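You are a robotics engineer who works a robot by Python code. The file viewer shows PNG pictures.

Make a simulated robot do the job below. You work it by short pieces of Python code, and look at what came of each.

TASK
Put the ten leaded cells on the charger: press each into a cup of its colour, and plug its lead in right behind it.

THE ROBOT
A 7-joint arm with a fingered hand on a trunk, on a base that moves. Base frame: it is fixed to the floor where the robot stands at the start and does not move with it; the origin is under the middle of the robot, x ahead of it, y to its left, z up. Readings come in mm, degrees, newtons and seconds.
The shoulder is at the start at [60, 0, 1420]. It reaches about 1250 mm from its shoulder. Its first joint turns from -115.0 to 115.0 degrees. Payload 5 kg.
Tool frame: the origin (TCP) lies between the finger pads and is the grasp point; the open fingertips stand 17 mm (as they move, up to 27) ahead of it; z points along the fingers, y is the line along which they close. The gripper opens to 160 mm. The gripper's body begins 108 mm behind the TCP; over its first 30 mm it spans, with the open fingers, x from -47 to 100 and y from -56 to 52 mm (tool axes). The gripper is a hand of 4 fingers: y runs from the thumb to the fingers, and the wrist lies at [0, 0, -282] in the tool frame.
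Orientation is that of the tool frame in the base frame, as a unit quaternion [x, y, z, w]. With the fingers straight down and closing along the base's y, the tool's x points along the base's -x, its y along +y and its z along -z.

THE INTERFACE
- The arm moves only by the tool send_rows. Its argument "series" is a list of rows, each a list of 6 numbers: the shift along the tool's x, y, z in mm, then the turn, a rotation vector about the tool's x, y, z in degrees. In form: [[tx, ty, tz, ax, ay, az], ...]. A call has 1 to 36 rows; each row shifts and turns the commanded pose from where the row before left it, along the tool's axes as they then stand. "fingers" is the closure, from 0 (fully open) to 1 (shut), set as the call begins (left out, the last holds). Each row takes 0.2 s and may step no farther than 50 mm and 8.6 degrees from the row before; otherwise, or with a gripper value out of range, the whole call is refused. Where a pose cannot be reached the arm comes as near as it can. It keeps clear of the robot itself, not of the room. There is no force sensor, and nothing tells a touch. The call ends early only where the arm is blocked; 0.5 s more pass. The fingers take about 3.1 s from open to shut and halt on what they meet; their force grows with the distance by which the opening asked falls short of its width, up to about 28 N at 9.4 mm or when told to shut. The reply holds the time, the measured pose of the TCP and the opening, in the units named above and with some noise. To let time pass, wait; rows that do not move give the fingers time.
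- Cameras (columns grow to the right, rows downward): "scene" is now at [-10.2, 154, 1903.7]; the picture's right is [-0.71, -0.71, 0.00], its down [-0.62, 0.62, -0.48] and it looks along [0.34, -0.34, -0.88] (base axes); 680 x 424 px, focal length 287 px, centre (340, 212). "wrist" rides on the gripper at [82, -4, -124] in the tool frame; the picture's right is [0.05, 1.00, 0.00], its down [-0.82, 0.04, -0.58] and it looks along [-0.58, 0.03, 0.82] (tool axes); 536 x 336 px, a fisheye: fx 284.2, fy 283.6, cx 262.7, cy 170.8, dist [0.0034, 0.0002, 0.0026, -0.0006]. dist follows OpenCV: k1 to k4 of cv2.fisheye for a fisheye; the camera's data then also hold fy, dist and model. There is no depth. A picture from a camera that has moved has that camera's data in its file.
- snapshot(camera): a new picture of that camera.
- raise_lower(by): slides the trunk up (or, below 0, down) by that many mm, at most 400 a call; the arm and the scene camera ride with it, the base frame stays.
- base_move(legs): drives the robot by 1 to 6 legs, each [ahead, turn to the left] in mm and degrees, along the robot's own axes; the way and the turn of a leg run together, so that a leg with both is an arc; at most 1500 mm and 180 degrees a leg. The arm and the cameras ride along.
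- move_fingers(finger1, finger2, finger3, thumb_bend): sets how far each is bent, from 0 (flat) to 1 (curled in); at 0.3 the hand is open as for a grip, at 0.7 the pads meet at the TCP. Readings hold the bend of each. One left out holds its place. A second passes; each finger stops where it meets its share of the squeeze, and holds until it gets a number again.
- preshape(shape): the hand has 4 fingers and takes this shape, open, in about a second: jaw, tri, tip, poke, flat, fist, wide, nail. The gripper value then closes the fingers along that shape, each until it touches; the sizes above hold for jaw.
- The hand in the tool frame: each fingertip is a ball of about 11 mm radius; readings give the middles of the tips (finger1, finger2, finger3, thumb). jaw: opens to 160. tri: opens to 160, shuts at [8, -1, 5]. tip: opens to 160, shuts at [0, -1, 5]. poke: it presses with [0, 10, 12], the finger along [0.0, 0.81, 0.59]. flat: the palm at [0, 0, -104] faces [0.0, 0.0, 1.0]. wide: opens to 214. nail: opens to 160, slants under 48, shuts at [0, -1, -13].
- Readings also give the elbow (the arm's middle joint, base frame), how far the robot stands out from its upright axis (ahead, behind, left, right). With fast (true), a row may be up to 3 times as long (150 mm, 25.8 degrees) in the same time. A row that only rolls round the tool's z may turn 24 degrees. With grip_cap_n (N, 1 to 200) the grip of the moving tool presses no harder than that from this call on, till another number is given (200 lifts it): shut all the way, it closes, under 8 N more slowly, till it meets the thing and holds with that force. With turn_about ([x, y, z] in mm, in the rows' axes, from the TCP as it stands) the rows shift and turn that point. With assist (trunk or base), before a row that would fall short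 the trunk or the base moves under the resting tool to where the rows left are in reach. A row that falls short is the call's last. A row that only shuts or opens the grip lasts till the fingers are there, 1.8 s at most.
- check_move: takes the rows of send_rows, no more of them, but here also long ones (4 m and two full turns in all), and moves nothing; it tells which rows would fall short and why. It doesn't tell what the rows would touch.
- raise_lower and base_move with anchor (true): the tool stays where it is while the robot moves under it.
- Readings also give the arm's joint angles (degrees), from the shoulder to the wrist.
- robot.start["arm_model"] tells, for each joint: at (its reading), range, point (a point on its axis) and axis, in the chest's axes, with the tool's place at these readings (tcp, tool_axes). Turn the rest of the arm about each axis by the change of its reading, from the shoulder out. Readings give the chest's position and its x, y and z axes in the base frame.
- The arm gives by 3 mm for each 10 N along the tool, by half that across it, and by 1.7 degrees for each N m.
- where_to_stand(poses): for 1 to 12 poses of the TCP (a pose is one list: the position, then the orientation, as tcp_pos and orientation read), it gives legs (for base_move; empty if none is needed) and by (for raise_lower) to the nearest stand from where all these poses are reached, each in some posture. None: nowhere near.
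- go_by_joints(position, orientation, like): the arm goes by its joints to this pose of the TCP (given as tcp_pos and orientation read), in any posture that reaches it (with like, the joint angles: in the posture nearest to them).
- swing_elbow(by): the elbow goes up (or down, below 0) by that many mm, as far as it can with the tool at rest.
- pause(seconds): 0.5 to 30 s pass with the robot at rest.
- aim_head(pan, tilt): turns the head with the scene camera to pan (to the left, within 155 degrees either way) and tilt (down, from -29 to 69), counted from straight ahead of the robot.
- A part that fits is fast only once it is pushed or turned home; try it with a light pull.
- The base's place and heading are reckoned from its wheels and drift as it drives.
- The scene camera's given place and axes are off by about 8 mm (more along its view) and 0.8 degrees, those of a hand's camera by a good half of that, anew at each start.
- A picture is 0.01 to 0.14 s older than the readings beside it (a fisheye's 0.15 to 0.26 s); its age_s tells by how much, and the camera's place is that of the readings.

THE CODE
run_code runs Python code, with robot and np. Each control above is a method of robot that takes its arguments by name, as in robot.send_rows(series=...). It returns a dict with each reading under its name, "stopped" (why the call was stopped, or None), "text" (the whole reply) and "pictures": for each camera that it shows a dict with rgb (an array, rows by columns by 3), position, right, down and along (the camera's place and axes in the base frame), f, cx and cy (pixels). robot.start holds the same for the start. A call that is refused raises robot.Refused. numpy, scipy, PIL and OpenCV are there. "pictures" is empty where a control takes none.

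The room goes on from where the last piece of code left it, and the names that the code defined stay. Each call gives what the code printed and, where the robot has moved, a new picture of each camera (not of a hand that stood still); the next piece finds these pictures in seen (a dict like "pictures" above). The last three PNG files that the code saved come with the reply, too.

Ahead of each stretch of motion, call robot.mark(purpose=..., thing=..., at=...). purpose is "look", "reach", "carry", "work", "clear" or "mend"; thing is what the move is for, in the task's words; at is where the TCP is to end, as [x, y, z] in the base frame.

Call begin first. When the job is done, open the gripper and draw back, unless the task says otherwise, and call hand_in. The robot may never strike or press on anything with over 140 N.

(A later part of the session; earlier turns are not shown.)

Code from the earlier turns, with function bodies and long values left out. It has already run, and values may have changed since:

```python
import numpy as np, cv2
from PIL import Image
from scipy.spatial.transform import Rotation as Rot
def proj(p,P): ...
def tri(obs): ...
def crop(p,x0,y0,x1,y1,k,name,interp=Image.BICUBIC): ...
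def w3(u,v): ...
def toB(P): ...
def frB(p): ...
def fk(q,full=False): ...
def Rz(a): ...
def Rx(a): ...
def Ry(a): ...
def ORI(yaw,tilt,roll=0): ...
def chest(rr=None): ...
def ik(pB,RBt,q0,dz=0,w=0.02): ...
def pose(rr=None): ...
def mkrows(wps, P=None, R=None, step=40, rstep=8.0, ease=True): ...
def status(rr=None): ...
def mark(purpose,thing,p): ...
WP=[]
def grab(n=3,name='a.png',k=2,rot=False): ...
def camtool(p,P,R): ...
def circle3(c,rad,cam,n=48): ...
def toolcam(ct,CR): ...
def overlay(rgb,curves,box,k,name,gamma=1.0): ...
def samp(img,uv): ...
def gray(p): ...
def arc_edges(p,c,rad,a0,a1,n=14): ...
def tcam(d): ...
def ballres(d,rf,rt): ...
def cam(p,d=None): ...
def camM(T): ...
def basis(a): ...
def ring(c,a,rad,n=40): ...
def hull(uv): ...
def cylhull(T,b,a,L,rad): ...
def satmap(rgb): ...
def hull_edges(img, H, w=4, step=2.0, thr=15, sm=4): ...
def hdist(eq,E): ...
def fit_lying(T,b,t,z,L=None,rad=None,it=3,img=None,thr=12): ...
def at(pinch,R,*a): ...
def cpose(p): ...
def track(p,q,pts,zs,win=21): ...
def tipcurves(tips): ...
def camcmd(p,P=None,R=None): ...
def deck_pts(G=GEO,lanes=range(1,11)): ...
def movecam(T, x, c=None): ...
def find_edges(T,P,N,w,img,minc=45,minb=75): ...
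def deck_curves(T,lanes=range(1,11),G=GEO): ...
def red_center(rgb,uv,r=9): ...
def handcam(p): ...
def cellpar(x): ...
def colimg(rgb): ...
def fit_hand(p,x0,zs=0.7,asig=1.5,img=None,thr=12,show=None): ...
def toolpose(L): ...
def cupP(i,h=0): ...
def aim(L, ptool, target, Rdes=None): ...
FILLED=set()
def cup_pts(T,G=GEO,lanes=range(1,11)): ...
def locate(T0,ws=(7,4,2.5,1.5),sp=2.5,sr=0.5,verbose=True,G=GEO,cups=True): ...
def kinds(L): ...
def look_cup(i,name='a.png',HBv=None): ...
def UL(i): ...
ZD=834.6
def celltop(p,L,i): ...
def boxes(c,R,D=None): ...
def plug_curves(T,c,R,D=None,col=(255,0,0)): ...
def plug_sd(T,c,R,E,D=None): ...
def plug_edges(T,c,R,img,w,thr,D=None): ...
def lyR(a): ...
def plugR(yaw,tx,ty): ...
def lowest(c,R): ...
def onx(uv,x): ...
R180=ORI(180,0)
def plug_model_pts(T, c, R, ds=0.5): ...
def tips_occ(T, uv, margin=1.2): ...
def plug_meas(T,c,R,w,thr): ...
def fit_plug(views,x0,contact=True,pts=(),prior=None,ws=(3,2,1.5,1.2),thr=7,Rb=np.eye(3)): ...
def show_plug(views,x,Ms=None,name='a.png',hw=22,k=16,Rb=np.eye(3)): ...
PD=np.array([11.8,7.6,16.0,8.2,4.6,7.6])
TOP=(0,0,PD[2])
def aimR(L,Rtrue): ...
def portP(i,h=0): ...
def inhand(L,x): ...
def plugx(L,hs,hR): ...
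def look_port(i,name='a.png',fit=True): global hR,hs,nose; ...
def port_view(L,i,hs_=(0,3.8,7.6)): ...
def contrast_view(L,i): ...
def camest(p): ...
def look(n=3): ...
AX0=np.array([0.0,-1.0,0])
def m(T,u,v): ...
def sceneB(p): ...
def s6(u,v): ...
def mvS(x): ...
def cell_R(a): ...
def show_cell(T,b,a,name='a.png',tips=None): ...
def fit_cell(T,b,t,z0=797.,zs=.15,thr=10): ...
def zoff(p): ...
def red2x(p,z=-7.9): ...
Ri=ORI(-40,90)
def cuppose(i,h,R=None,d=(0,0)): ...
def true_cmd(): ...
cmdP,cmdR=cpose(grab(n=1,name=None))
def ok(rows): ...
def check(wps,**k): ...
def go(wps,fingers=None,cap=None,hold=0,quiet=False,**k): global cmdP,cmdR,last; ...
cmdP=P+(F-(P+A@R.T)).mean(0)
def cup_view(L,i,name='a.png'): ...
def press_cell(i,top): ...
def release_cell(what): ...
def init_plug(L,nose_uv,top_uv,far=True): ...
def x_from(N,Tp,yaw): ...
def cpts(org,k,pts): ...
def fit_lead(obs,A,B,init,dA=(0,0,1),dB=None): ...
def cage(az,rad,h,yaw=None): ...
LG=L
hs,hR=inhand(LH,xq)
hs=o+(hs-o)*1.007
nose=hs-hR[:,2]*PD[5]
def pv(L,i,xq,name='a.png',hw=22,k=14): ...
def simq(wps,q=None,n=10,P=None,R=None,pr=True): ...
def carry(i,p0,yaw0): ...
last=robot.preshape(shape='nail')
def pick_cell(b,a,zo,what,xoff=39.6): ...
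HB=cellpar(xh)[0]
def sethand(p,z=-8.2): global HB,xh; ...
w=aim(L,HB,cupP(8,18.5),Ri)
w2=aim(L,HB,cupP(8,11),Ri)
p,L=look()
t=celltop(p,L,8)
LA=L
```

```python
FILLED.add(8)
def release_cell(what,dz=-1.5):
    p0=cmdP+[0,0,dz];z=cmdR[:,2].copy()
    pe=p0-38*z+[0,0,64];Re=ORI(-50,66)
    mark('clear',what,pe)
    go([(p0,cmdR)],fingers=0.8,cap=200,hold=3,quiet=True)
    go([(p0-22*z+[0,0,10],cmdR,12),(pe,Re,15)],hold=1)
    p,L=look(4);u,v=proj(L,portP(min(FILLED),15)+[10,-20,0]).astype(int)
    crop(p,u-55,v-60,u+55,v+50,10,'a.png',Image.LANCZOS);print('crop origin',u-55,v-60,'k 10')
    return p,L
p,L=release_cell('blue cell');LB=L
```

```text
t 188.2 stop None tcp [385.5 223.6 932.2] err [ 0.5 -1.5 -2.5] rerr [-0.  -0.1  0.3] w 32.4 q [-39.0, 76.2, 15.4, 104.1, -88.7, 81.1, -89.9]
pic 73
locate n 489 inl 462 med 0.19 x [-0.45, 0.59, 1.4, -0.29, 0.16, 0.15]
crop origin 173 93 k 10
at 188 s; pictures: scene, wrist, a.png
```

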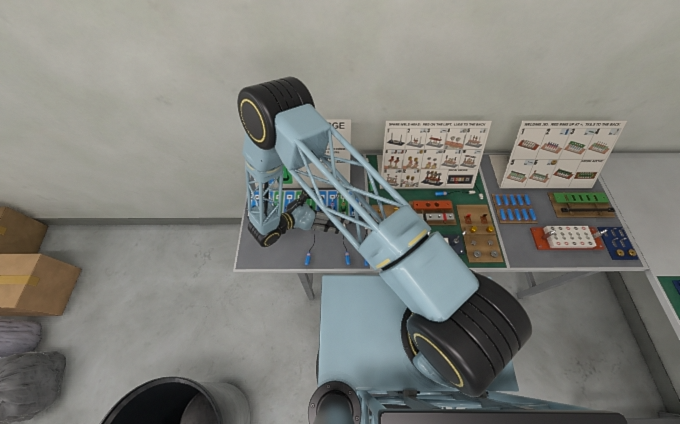

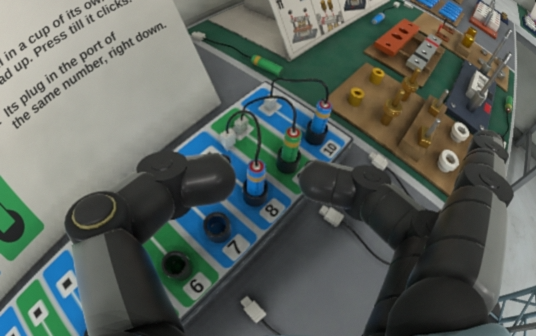

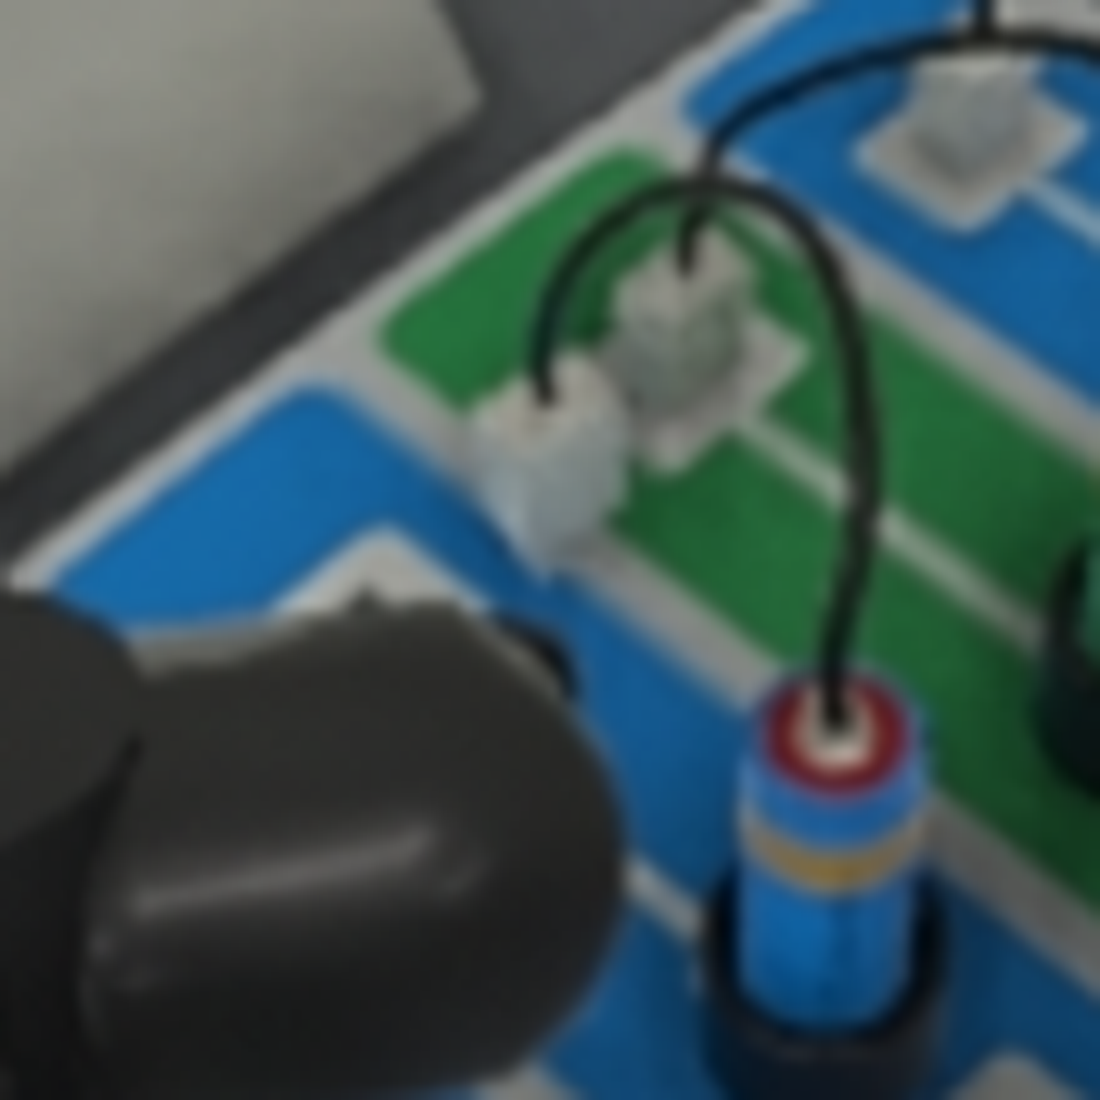

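```python
org=(173,93);tB=cpts(org,10,[(545,402)])[0];nB=cpts(org,10,[(562,550)])[0]
tA=cpts((205,90),6,[(200,303)])[0]
X,e=tri([(LA,*tA),(LB,*tB)]);print(X-portP(8),e)
N,sol=init_plug(LB,nB,tB)
best=None
for yaw in(-20,0,20):
    x0=x_from(N,X,yaw)
    xq,Ms=fit_plug([LA,LB],x0,True,pts=[(LA,tA,TOP),(LB,tB,TOP)],prior=(x0,np.array([2,2,2,25,8,8])))
x0=x_from(N,X,0);xq,Ms=fit_plug([LA,LB],x0,True,pts=[(LA,tA,TOP),(LB,tB,TOP)],prior=(x0,np.array([2,2,2,25,8,8])))
show_plug([LA,LB],xq,Ms,'a.png',k=12)
PB=cpts(org,10,[(835,690),(850,600),(866,500),(860,400),(840,300),(805,235),(755,197),(700,186),(640,203),(590,243),(555,300),(543,360)])
PA=cpts((205,90),6,[(372,330),(380,250),(398,160),(420,70),(415,10),(340,15),(290,60),(240,130),(208,210),(200,280)])
Tp=xq[:3]+plugR(*xq[3:])[:,2]*16
C8=fit_lead([(LA,PA),(LB,PB)],cupP(8,49),Tp,[cupP(8,63)+[3,3,0],cupP(8,70)+[12,15,0],cupP(8,66)+[20,32,0],cupP(8,54)+[22,48,0],cupP(8,39)+[21,55,0]])
print(C8[::20]-portP(8),Tp-portP(8))
```

```text
[21.6 -6.7 23.2] [0.3, 0.3]
nose [20.5 -8.2  1.5] tops [array([20.3, -7.7, 25.1]), array([35.1,  9.6, -3.9])]
plug [423.2, 301.4, 842.2, -7.4, 0.2, -0.4] n [89, 160] med 0.18
plug [423.2, 301.4, 842.3, -6.5, 1.0, -0.7] n [94, 164] med 0.17
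plug [423.2, 301.4, 842.3, -6.8, 1.0, -0.8] n [94, 165] med 0.18
plug [423.2, 301.4, 842.3, -6.5, 1.0, -0.7] n [94, 164] med 0.17
len 107 res [0.23, 0.53]
[[  0.  -61.3  49. ]
 [  0.7 -60.8  55.4]
 [  3.4 -59.2  61.3]
 [  7.3 -56.5  66.3]
 [ 11.9 -52.5  70. ]
 [ 16.5 -47.1  71.8]
 [ 20.4 -40.5  71.4]
 [ 23.3 -33.3  69.1]
 [ 24.8 -26.4  65. ]
 [ 25.  -20.3  59.6]
 [ 24.5 -15.3  53.6]
 [ 23.9 -11.5  47.5]
 [ 23.1  -8.8  41.4]
 [ 22.3  -7.3  35.4]
 [ 21.6  -6.9  29.4]] [21.  -7.5 23.7]
at 188 s; pictures: a.png
```

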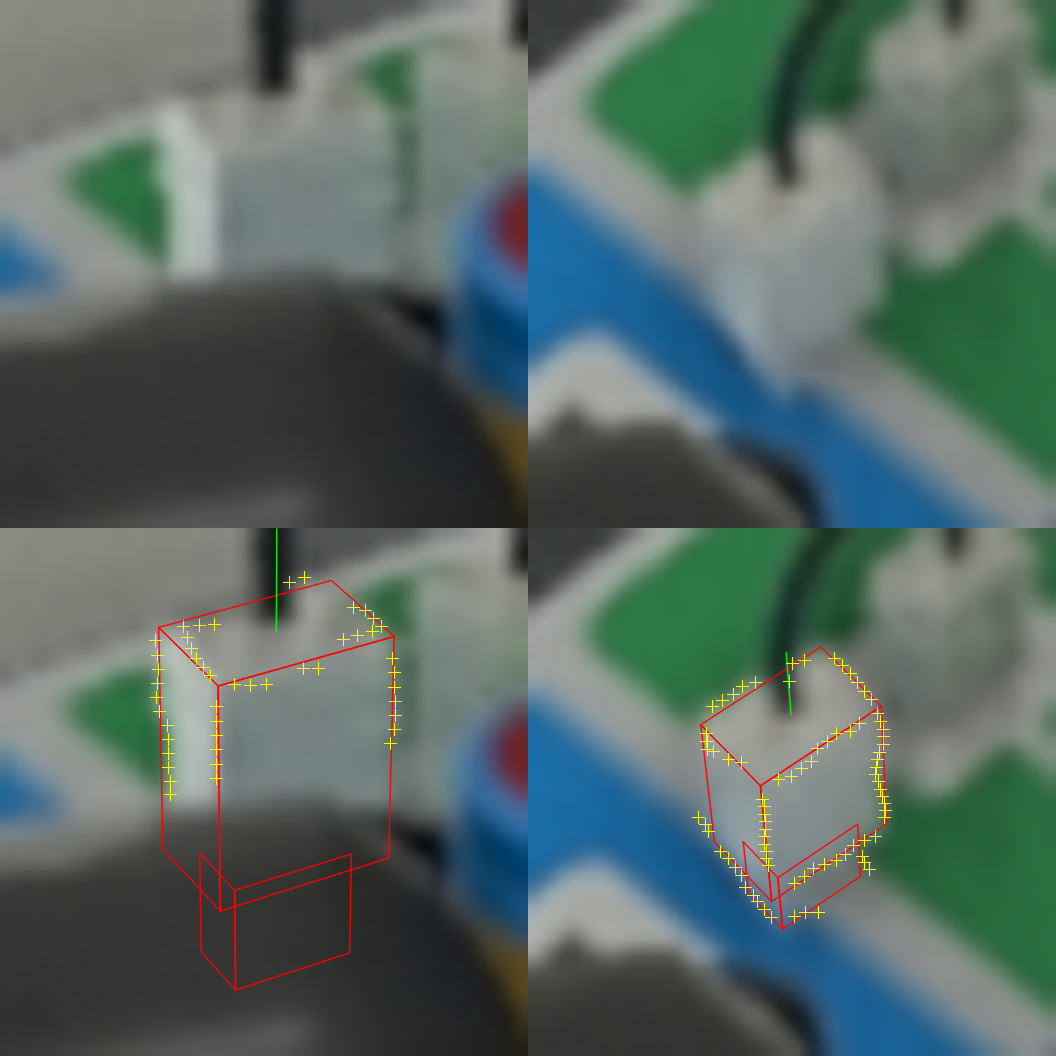

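```python
OFFV=np.array([2.3,2.2,2.2]);PZ=np.array([0,-1,15.8])
def to_plug(i,xq,what,hov=17,du=-2.5,R=None):
    global last
    Rp=plugR(*xq[3:]);Rg=Rp@R180 if R is None else R;Tp=xq[:3]+Rp[:,2]*16
    pg=Tp-Rg@PZ+OFFV;z=-Rg[:,2]
    yaw=np.degrees(np.arctan2(Rg[1,1],Rg[0,1]))%360
    p1=pg+z*hov+[du,0,0];p2=pg+z*40+[du,0,22];p2[2]=max(p2[2],ZD+104)
    w=[(cmdP*.6+p2*.4+[0,0,28],ORI(-85,35)),(cmdP*.2+p2*.8+[0,0,22],ORI(yaw+45,8)),(p2,Rg),(p1,Rg,12)]
    if not check(w): return
    mark('reach',what,pg)
    last=robot.preshape(shape='tip')
    go(w,fingers=0.88,hold=1)
    p,L=look(4);print(toolpose(L)[0]-portP(i),p['tips'])
    overlay(p['rgb'],[],(220,95,320,195),10,'a.png',0.7)
    return p,L,Rg
p,L,Rg=to_plug(8,xq,'plug of the blue cell in cup 8');LC=L
show_plug([L],xq,None,'b.png',k=10)
```

```text
24 every row is in reach
t 194.5 stop None tcp [423.3 302.3 890.9] err [ 1.9 -0.6 -2.4] rerr [-0.3 -0.2  0.3] w 19.5 q [-8.8, 64.0, 14.3, 104.1, -49.8, 18.3, -21.4]
pic 74
locate n 817 inl 773 med 0.20 x [-4.51, -1.2, 0.0, -0.3, 0.01, 0.03]
[17.2 -7.5 56. ] [[30.3, 123.8, -14.5], [0.6, 20.5, 6.6], [-30.1, 124.1, -13.4], [0.8, -21.9, 4.0]]
at 194 s; pictures: scene, wrist, a.png, b.png
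```

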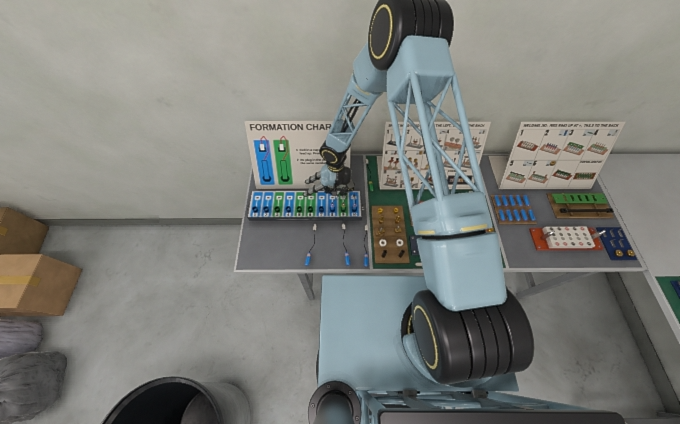

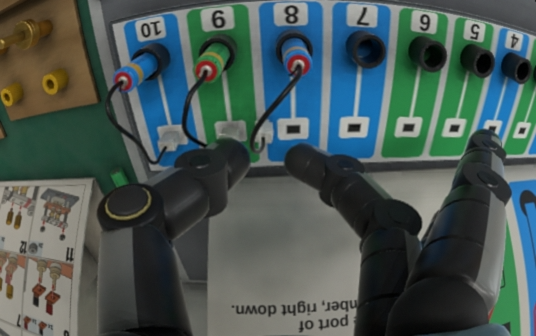

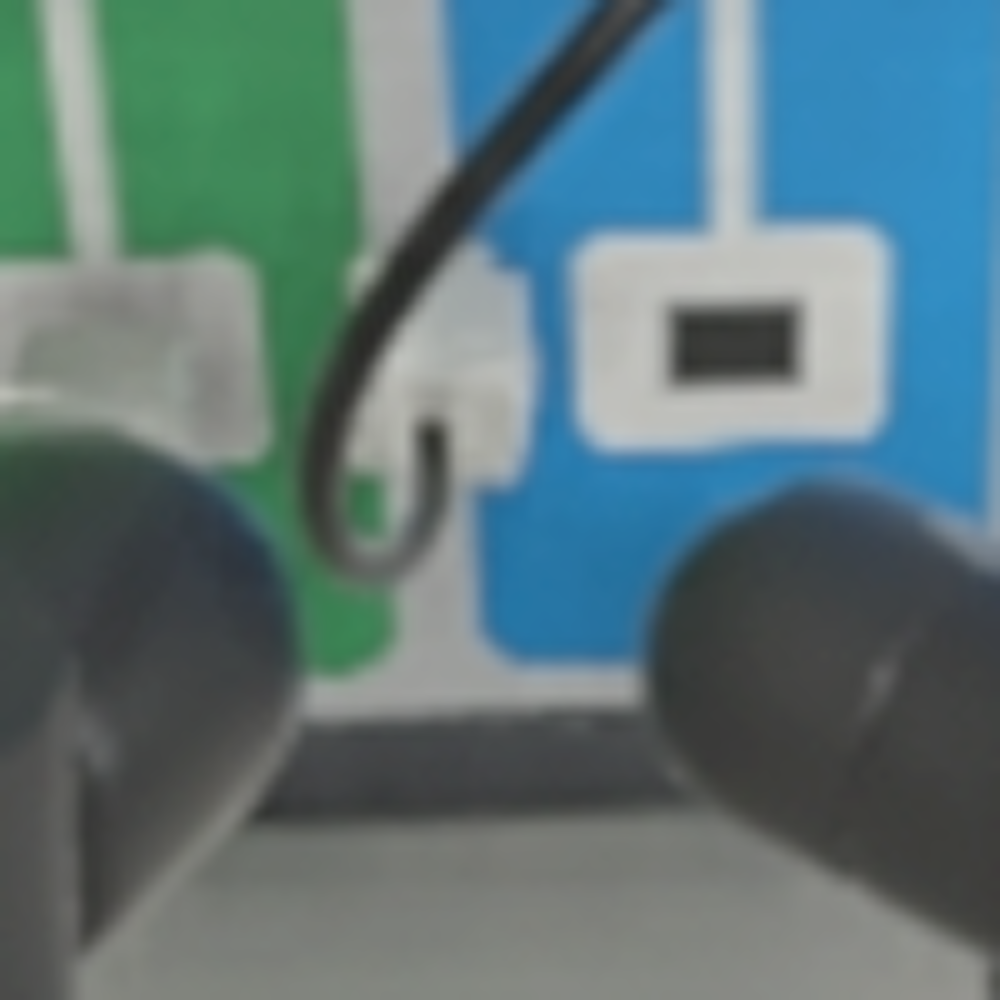

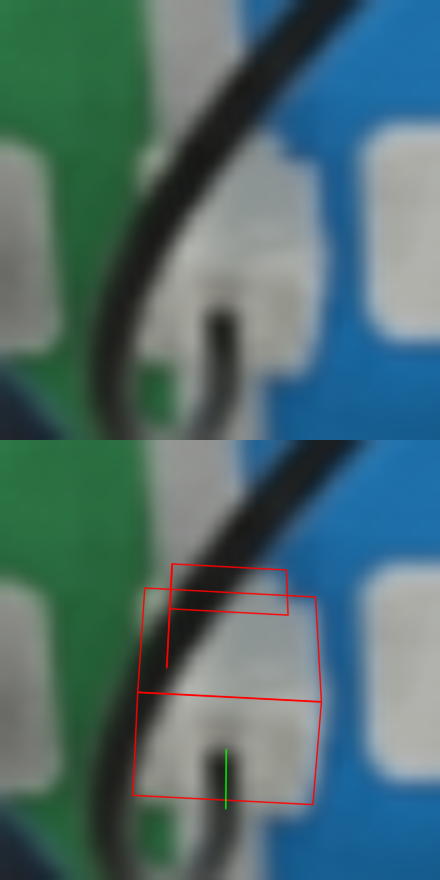

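```python
def pinch_plug(L,xq,Rg,i,what,lift=4.5):
    global hs,hR,nose
    Rp=plugR(*xq[3:]);Tp=xq[:3]+Rp[:,2]*16
    w=aim(L,PZ,Tp,aimR(L,Rg));z=-Rg[:,2]
    mark('reach',what,w[0])
    go([(w[0]+z*6,w[1],6),w+(3,)],fingers=0.92,quiet=True)
    go([],fingers=1.0,cap=4,hold=5)
    p,L=look();hs,hR=inhand(L,xq);print('in hand (pred)',hs+hR[:,2]*16,p['tips'])
    x0=xq.copy();x1,Ms=fit_plug([L],x0,True,prior=(x0,np.array([1.5,1.5,.5,5,4,4])))
    show_plug([L],x1,Ms,'b.png',k=10)
    return p,L,x1
p,L,x1=pinch_plug(LC,xq,Rg,8,'plug of the blue cell in cup 8')
```

```text
t 197.8 stop None tcp [422.6 301.7 874.9] err [-1.3 -1.1 -1.8] rerr [-0.1 -0.2  0.4] w 0.1 q [-10.1, 65.3, 12.5, 103.6, -50.5, 16.4, -20.3]
pic 75
locate n 705 inl 651 med 0.20 x [-2.89, -1.25, -0.69, 0.04, 0.02, 0.13]
in hand (pred) [-0.9 -1.4 16. ] [[29.8, 110.7, -3.4], [0.2, 11.0, 7.8], [-29.9, 108.8, -3.1], [-0.1, -11.1, 5.2]]
plug [422.1, 300.2, 842.3, 5.3, 1.2, -0.8] n [22] med 0.12
at 198 s; pictures: scene, wrist, b.png
```

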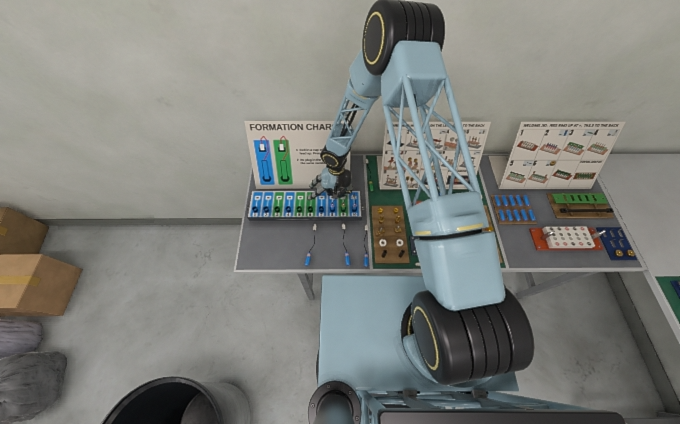

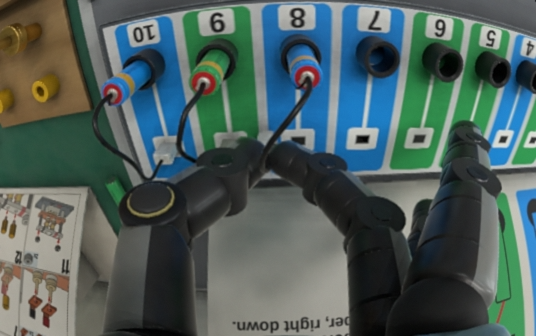

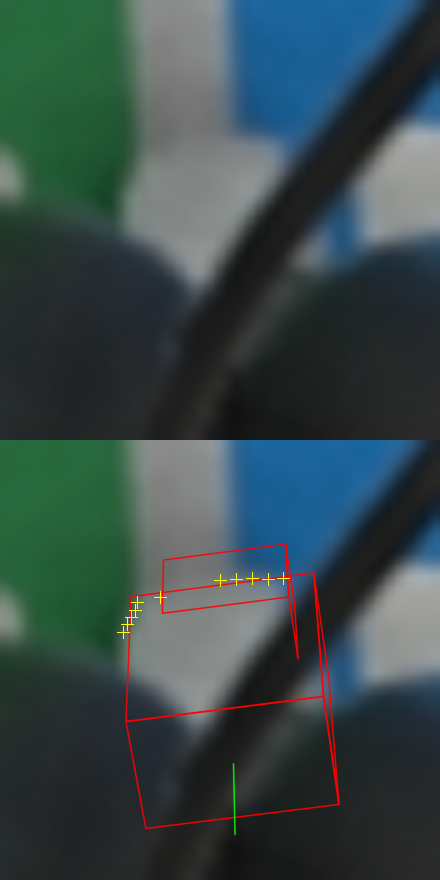

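```python
def over_port(L,i,what,h=3.0):
    global nose
    nose=hs-hR[:,2]*PD[5];Rd=aimR(L,hR.T)
    w=aim(L,nose,portP(i,h),Rd);d=w[0]-cmdP
    mark('carry',what,w[0]+[0,0,-10])
    rv=Rot.from_matrix(Rd@cmdR.T).as_rotvec()
    go([(cmdP+[0,0,4.0]+d*[.08,.08,0],cmdR,3),(cmdP+d*[.6,.6,1]+[0,0,2.5],Rot.from_rotvec(rv*.6).as_matrix()@cmdR,5),w+(4,)],hold=2,rstep=5)
    p,L=look(5);x0=plugx(L,hs,hR);print('pred',x0-np.r_[portP(i),0,0,0],'tool h',toolpose(L)[0][2]-ZD);pv(L,i,x0)
    return p,L,x0
p,L,x0=over_port(L,8,'plug of the blue cell in cup 8')
```

```text
t 199.9 stop None tcp [402.9 309.6 877.4] err [-0.4 -0.8 -2.3] rerr [-0.1  0.1 -0.2] w 0.1 q [-7.5, 66.5, 17.3, 100.9, -51.0, 20.5, -27.2]
pic 76
locate n 819 inl 750 med 0.20 x [-3.04, -1.02, -0.52, -0.07, 0.25, -0.37]
pred [-0.1  1.2 10.1 -0.5 -0.1  0.2] tool h 42.100629933909545
nose rel port [-0.1  1.1  2.5]
at 200 s; pictures: scene, wrist, a.png
```

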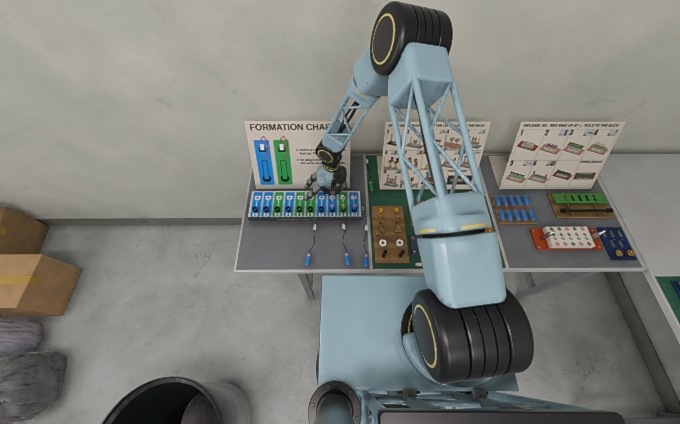

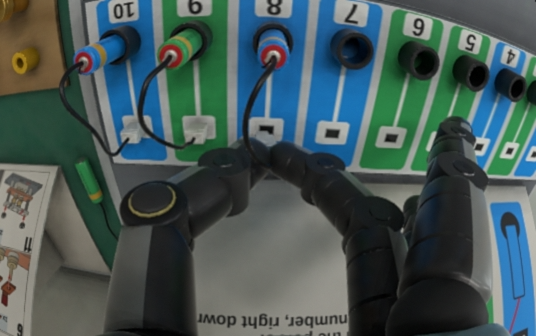

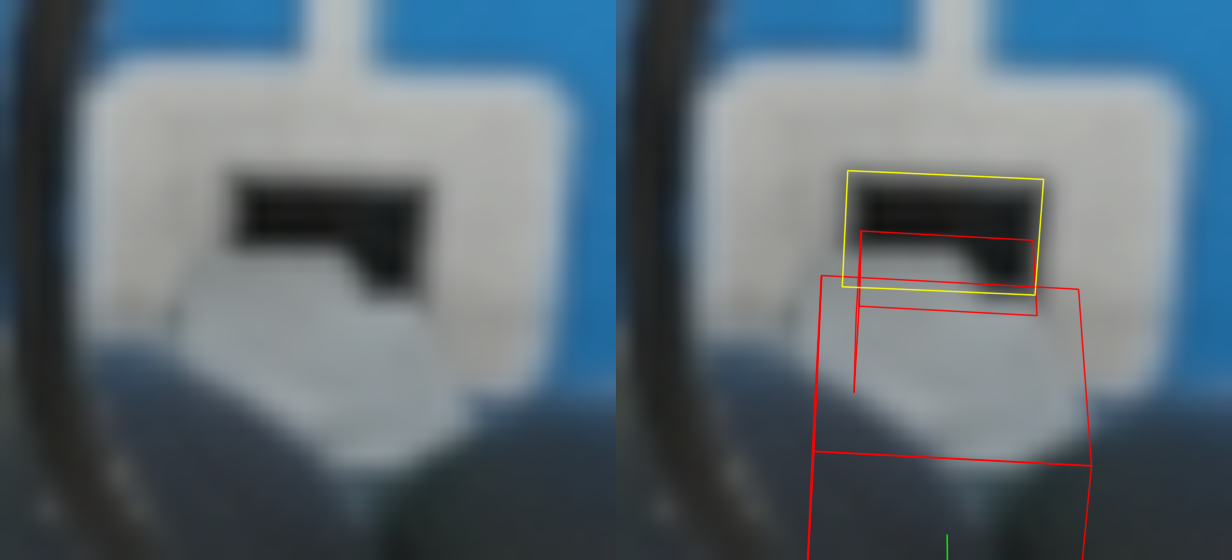

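```python
def refit(L,i,x0,du=0,dv=0,dyaw=0):
    global hs,hR,nose
    Rp=plugR(*x0[3:]);Tp=x0[:3]+Rp[:,2]*16;N=x0[:3]-Rp[:,2]*7.6+[du,dv,0]
    x1=x_from(N,Tp+[du*.15,dv*.15,0],x0[3]+dyaw)
    x,Ms=fit_plug([L],x1,False,prior=(x1,np.array([1,1,.25,6,3,3])),ws=(2,1.5,1.2))
    hs,hR=inhand(L,x);nose=hs-hR[:,2]*PD[5];pv(L,i,x);print('top in hand',hs+hR[:,2]*16,'x',x-np.r_[portP(i),0,0,0]);return x
x=refit(L,8,x0,3.2,0.7)
```

```text
plug [404.2, 310.6, 844.6, -1.0, 1.5, -6.3] n [29] med 0.06
nose rel port [3.  2.2 2.5]
top in hand [-1.3 -1.9 16.2] x [ 2.2  2.  10.  -1.   1.5 -6.3]
at 200 s; pictures: a.png
```

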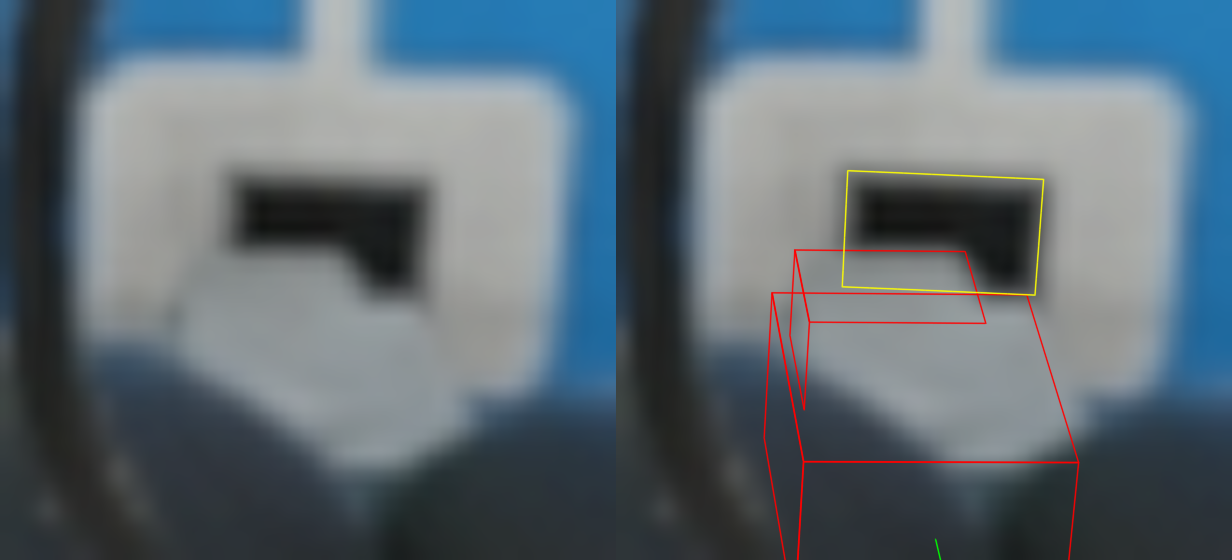

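```python
w=aim(L,nose,portP(8,1.5)+[-0.2,0,0])
go([w+(2.5,)],hold=2)
p,L=look(5);x0=plugx(L,hs,hR);x=refit(L,8,x0)
```

```text
t 200.9 stop None tcp [398.7 306.7 876.8] err [-1.4 -1.5 -1.9] rerr [-0.1  0.1 -0.2] w 0.1 q [-8.1, 66.5, 17.0, 101.2, -51.0, 20.1, -26.7]
pic 77
locate n 828 inl 757 med 0.20 x [-2.89, -1.62, -0.59, -0.02, 0.24, -0.42]
plug [399.9, 306.7, 844.0, 3.9, 6.8, -10.2] n [32] med 0.31
nose rel port [-0.8 -1.   2. ]
top in hand [ 1.   0.2 16.5] x [ -2.1  -1.9   9.4   3.9   6.8 -10.2]
at 201 s; pictures: scene, wrist, a.png
```

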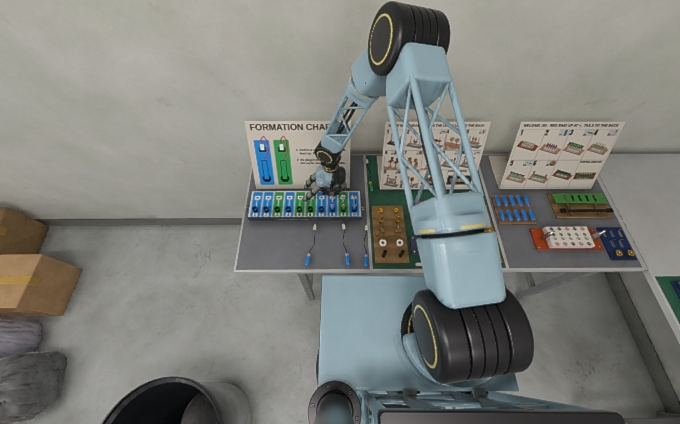

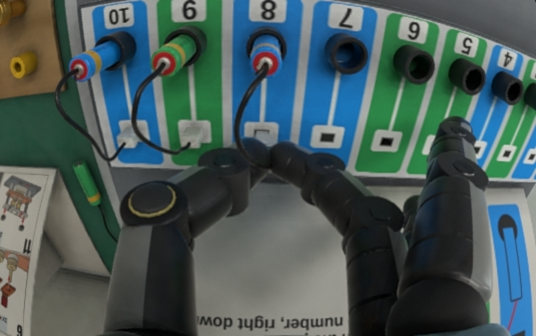

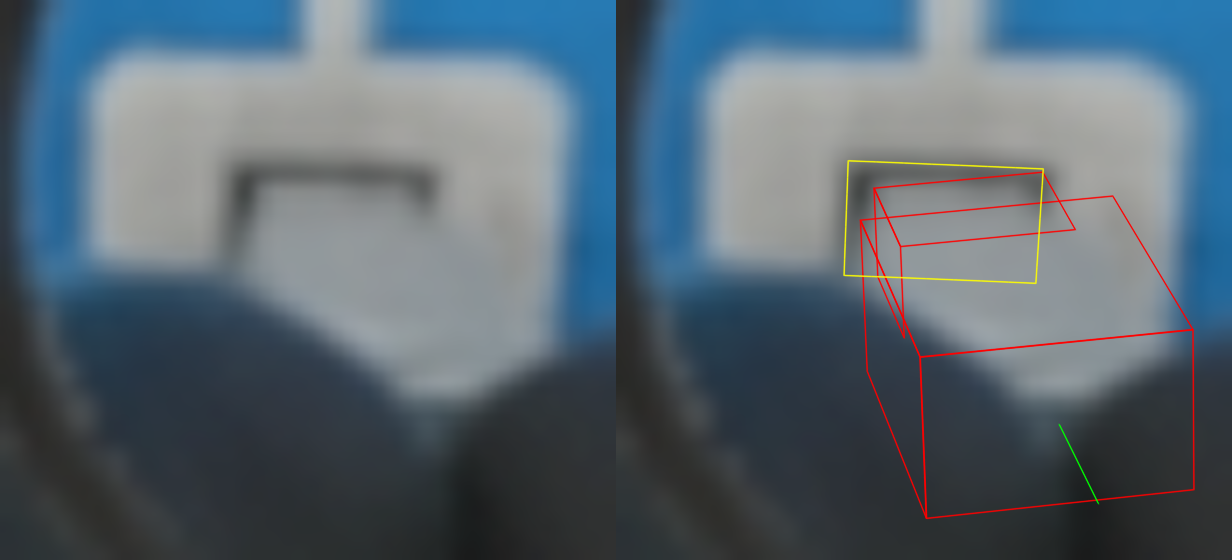

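```python
pe=cmdP+[1.0,0.8,-5.0]
mark('work','plug of the blue cell in cup 8',pe+[0,0,-5])
go([(cmdP+[0.1,0.8,-1.5],cmdR,2),(pe,cmdR,2)],hold=1)
p,L=look(4);print(toolpose(L)[0]-portP(8));Image.fromarray(port_view(L,8)).save('a.png')
```

```text
t 201.9 stop None tcp [401.1 307.5 873.8] err [ 0.1 -1.5  0.1] rerr [-0.1  0.1 -0.2] w 0.1 q [-8.1, 66.9, 16.8, 100.9, -51.0, 19.9, -26.8]
pic 78
locate n 805 inl 732 med 0.20 x [-3.78, -1.41, -1.16, -0.02, 0.28, -0.4]
[-3.5 -2.4 38.1]
at 202 s; pictures: scene, wrist, a.png
```

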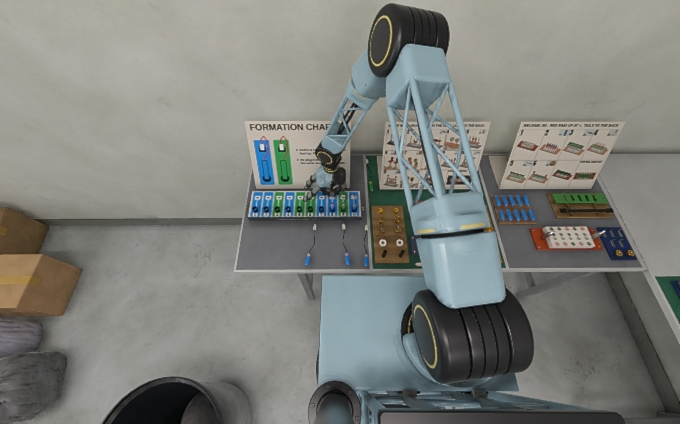

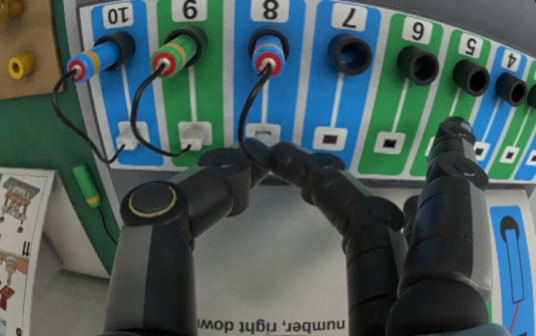

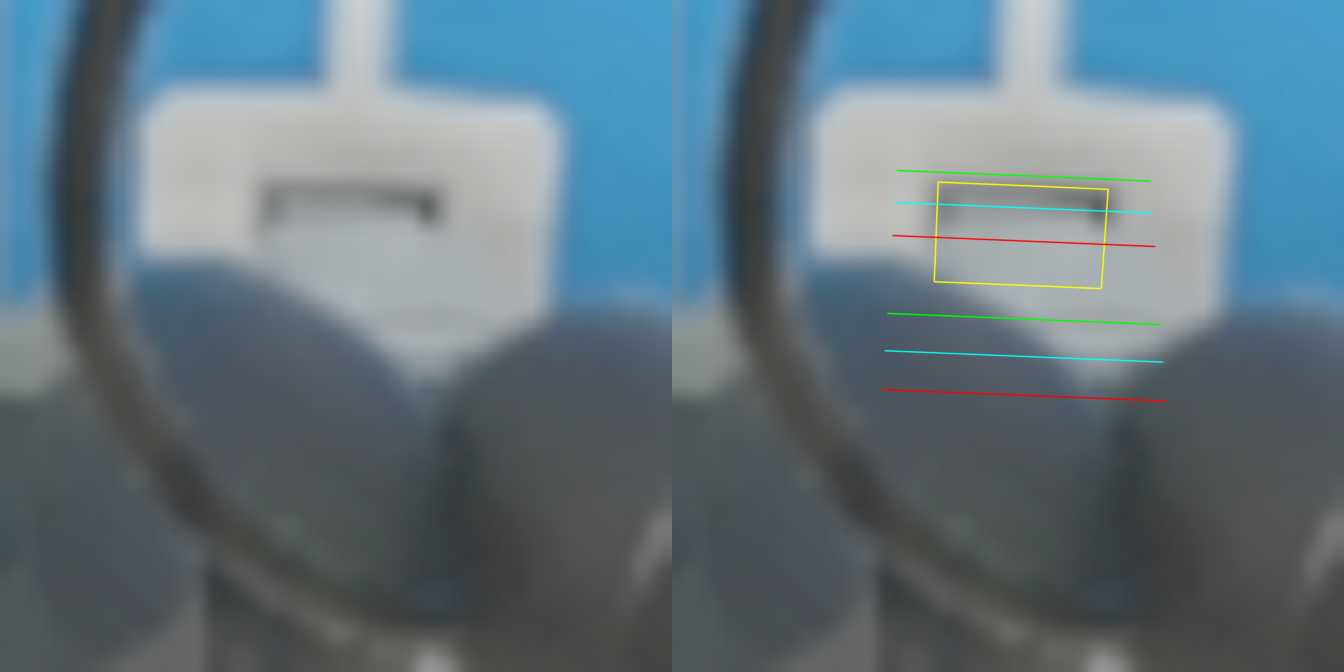

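```python
def push_plug(L,i,what,dv=0.0,Ru=None):
    Ru=cmdR if Ru is None else Ru
    w1=aim(L,AX0,portP(i,35.5)+[0,dv,0],Ru);w2=aim(L,AX0,portP(i,25)+[0.5,dv,0],Ru)
    mark('work',what,w2[0]+[0,0,6])
    go([w1+(2,),w2+(3,)],hold=2)
    p,L=look();h1=toolpose(L)[0]-portP(i);print('pushed',h1,p['tips'][1],p['tips'][3]);a=port_view(L,i)
    if h1[2]>33.0:
        Image.fromarray(a).save('a.png');print('NOT HOME');return p,L
    go([(cmdP+[0,0,11.0],cmdR,4)],hold=2)
    p,L=look();print('pulled',toolpose(L)[0]-portP(i))
    Image.fromarray(np.vstack([a[60:460],port_view(L,i)[60:460]])).save('a.png');Image.fromarray(contrast_view(L,i)).save('b.png')
    return p,L
p,L=push_plug(L,8,'plug of the blue cell in cup 8',-0.5)
```

```text
t 203.7 stop None tcp [402.  308.7 866.1] err [-1.9 -2.2  5.5] rerr [ 0.1  0.5 -0.2] w 0.1 q [-7.9, 67.7, 16.7, 100.2, -51.2, 19.4, -27.2]
pic 79
locate n 755 inl 688 med 0.20 x [-3.33, -0.72, -0.27, 0.08, 0.62, -0.33]
pushed [-1.8 -0.3 30.9] [-0.2, 8.7, 7.5] [0.0, -8.7, 3.5]
t 204.8 stop None tcp [403.  308.3 869. ] err [-1.  -2.6 -2.6] rerr [-0.1 -0.2  0.4] w 0.1 q [-8.1, 67.3, 16.5, 100.5, -51.2, 20.0, -27.3]
pic 80
locate n 760 inl 690 med 0.21 x [-2.34, -0.79, -0.3, 0.01, 0.02, 0.17]
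pulled [-0.6 -0.5 33.6]
at 205 s; pictures: scene, wrist, a.png, b.png
```

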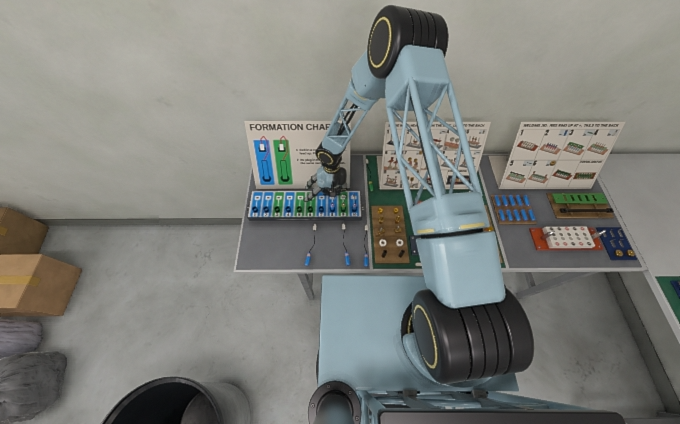

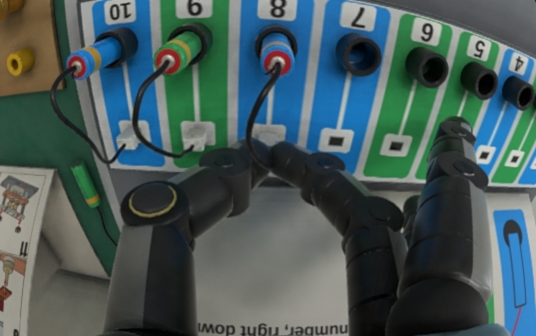

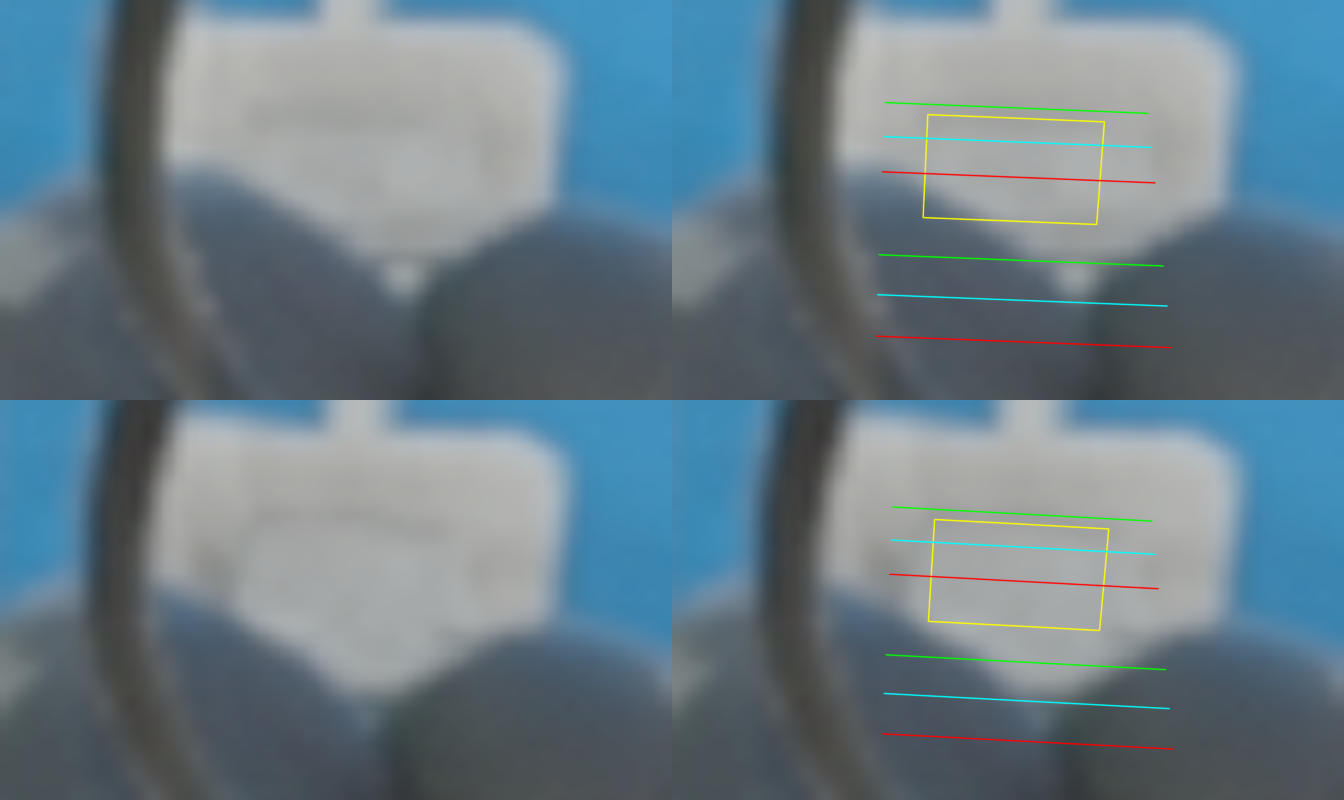

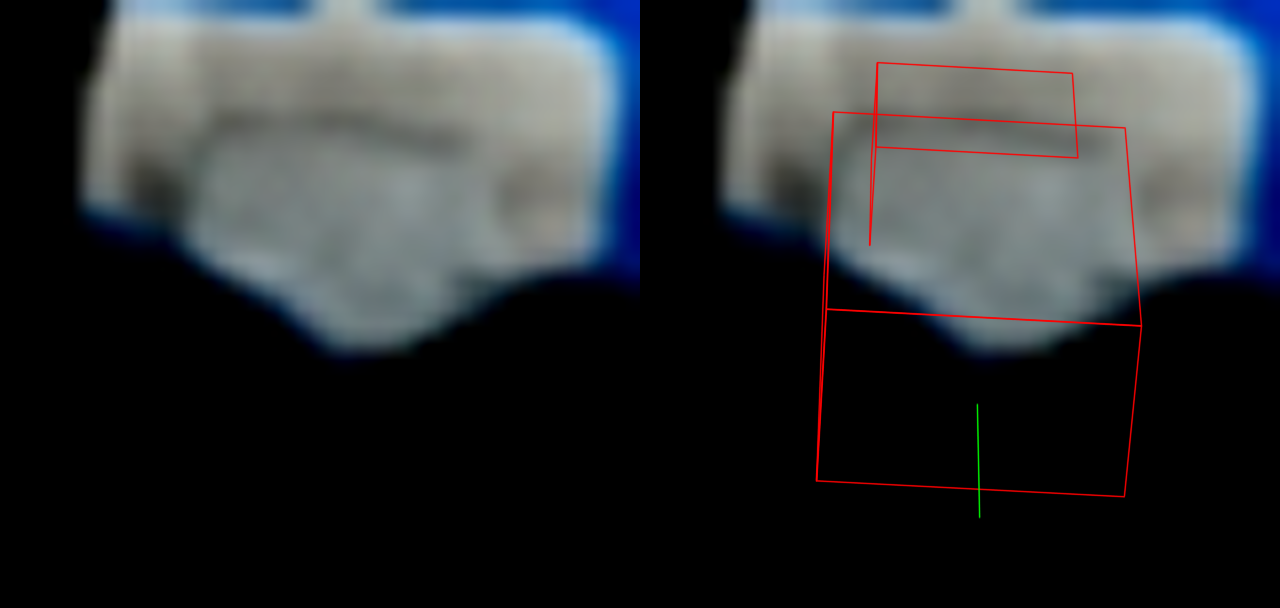

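```python
mark('clear','plug of the blue cell in cup 8',cmdP+[0,0,70])
go([],fingers=0.84,cap=200,hold=3)
p,L=look(6);print(toolpose(L)[0]-portP(8))
Image.fromarray(port_view(L,8)).save('a.png');Image.fromarray(contrast_view(L,8)).save('b.png')
x0=np.r_[portP(8,0.5),0,0,0];x,Ms=fit_plug([L],x0,False,prior=(x0,np.array([.2,.2,3,1,1,1])));print(x[:3]-portP(8))
```

```text
t 206.4 stop None tcp [402.7 308.4 869.4] err [-1.3 -2.5 -2.2] rerr [-0.1 -0.2  0.4] w 26.4 q [-8.2, 67.3, 16.5, 100.5, -51.2, 20.0, -27.3]
pic 81
locate n 752 inl 685 med 0.20 x [-2.31, -0.73, -0.4, -0.07, 0.01, 0.14]
[-0.8 -0.3 33.9]
plug [402.1, 308.6, 836.4, -0.2, -0.7, 0.1] n [115] med 0.31
[ 0.1 -0.   1.8]
at 206 s; pictures: scene, wrist, a.png, b.png
```

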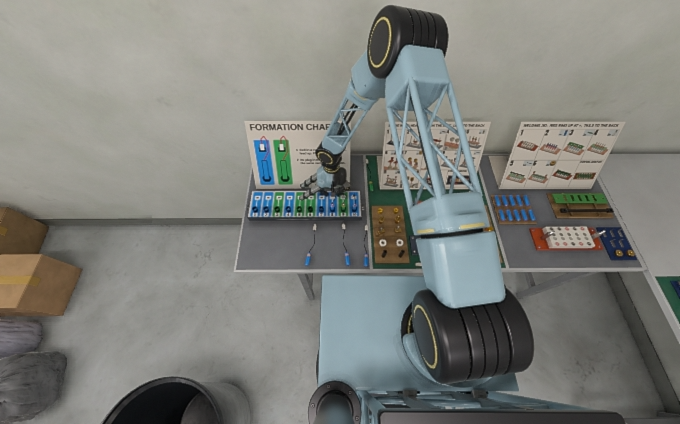

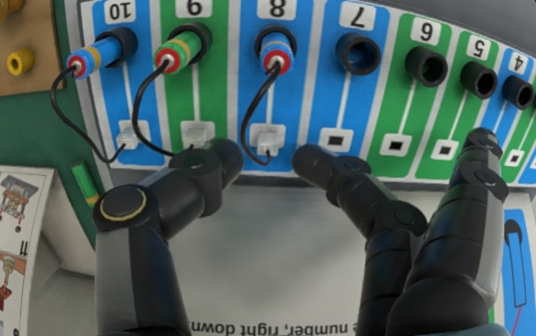

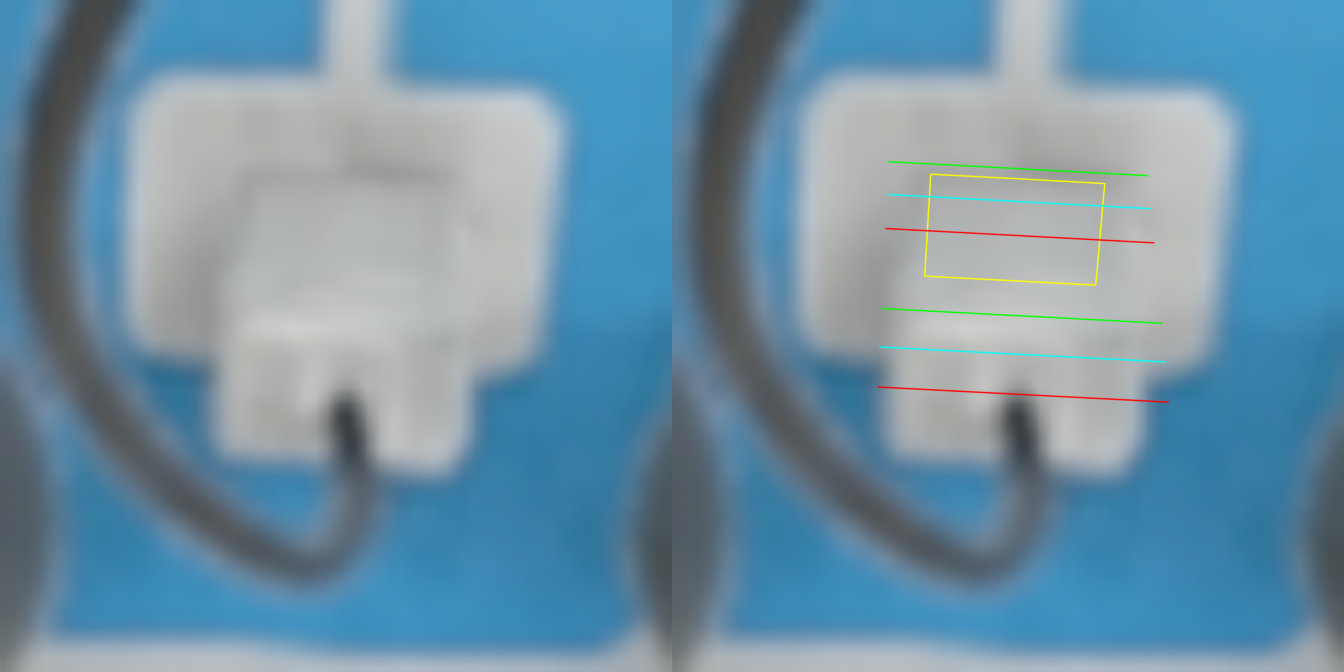

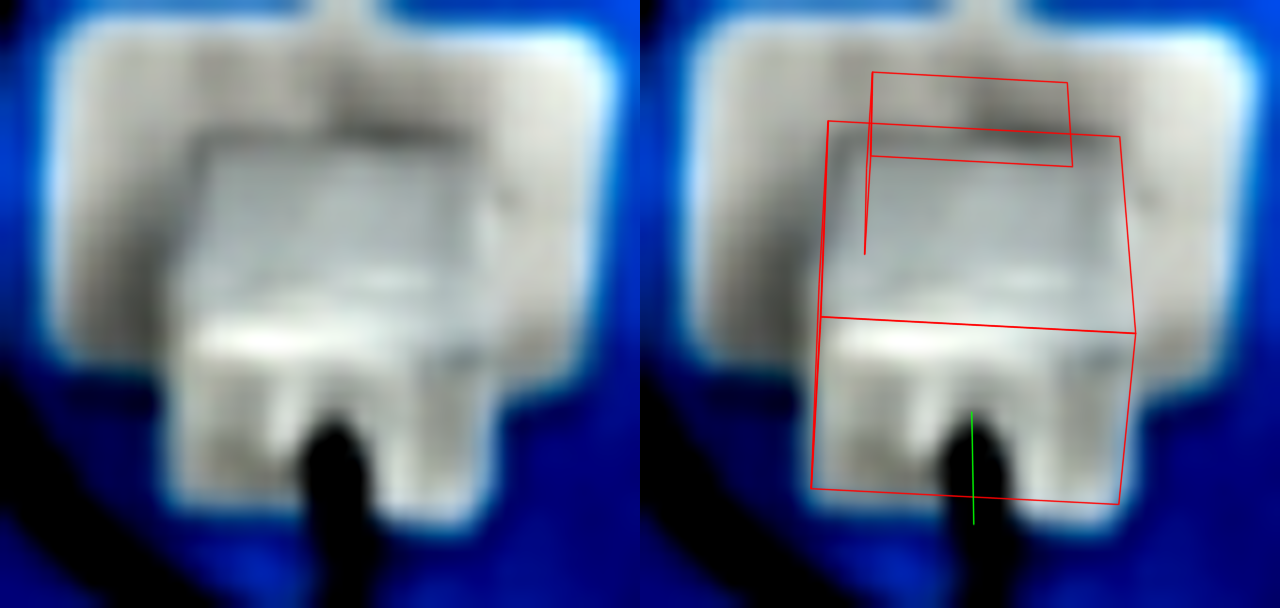

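```python
def seat_view(L,lanes,hw=17,k=13,hh=0):
    ims=[]
    for i in lanes:
        u,v=proj(L,portP(i,8)).astype(int);box=(u-hw,v-hw,u+hw,v+hw+2)
        g=np.clip((L['rgb'].astype(float)-50)*1.9,0,255).astype(np.uint8)
        ims.append(np.vstack([overlay(g,c,box,k,None) for c in([],plug_curves(L,portP(i,hh),np.eye(3)))]))
    return np.hstack(ims)
p,L=look(10)
Image.fromarray(seat_view(L,[10,9,8])).save('a.png')
Image.fromarray(np.hstack([seat_view(LC,[10,9]),seat_view(LG,[10])])).save('b.png')
for k in(33,34,35,36): print(k,WP[k]['tcp'][0]-portP(10))
```

```text
pic 82
locate n 752 inl 681 med 0.20 x [-2.31, -0.73, -0.4, -0.07, 0.01, 0.13]
33 [ 2.5  1.  32.8]
34 [ 1.4 -0.8 25.7]
35 [ 0.4 -0.4 26.4]
36 [ 0.6  1.2 29.8]
at 206 s; pictures: a.png, b.png
```

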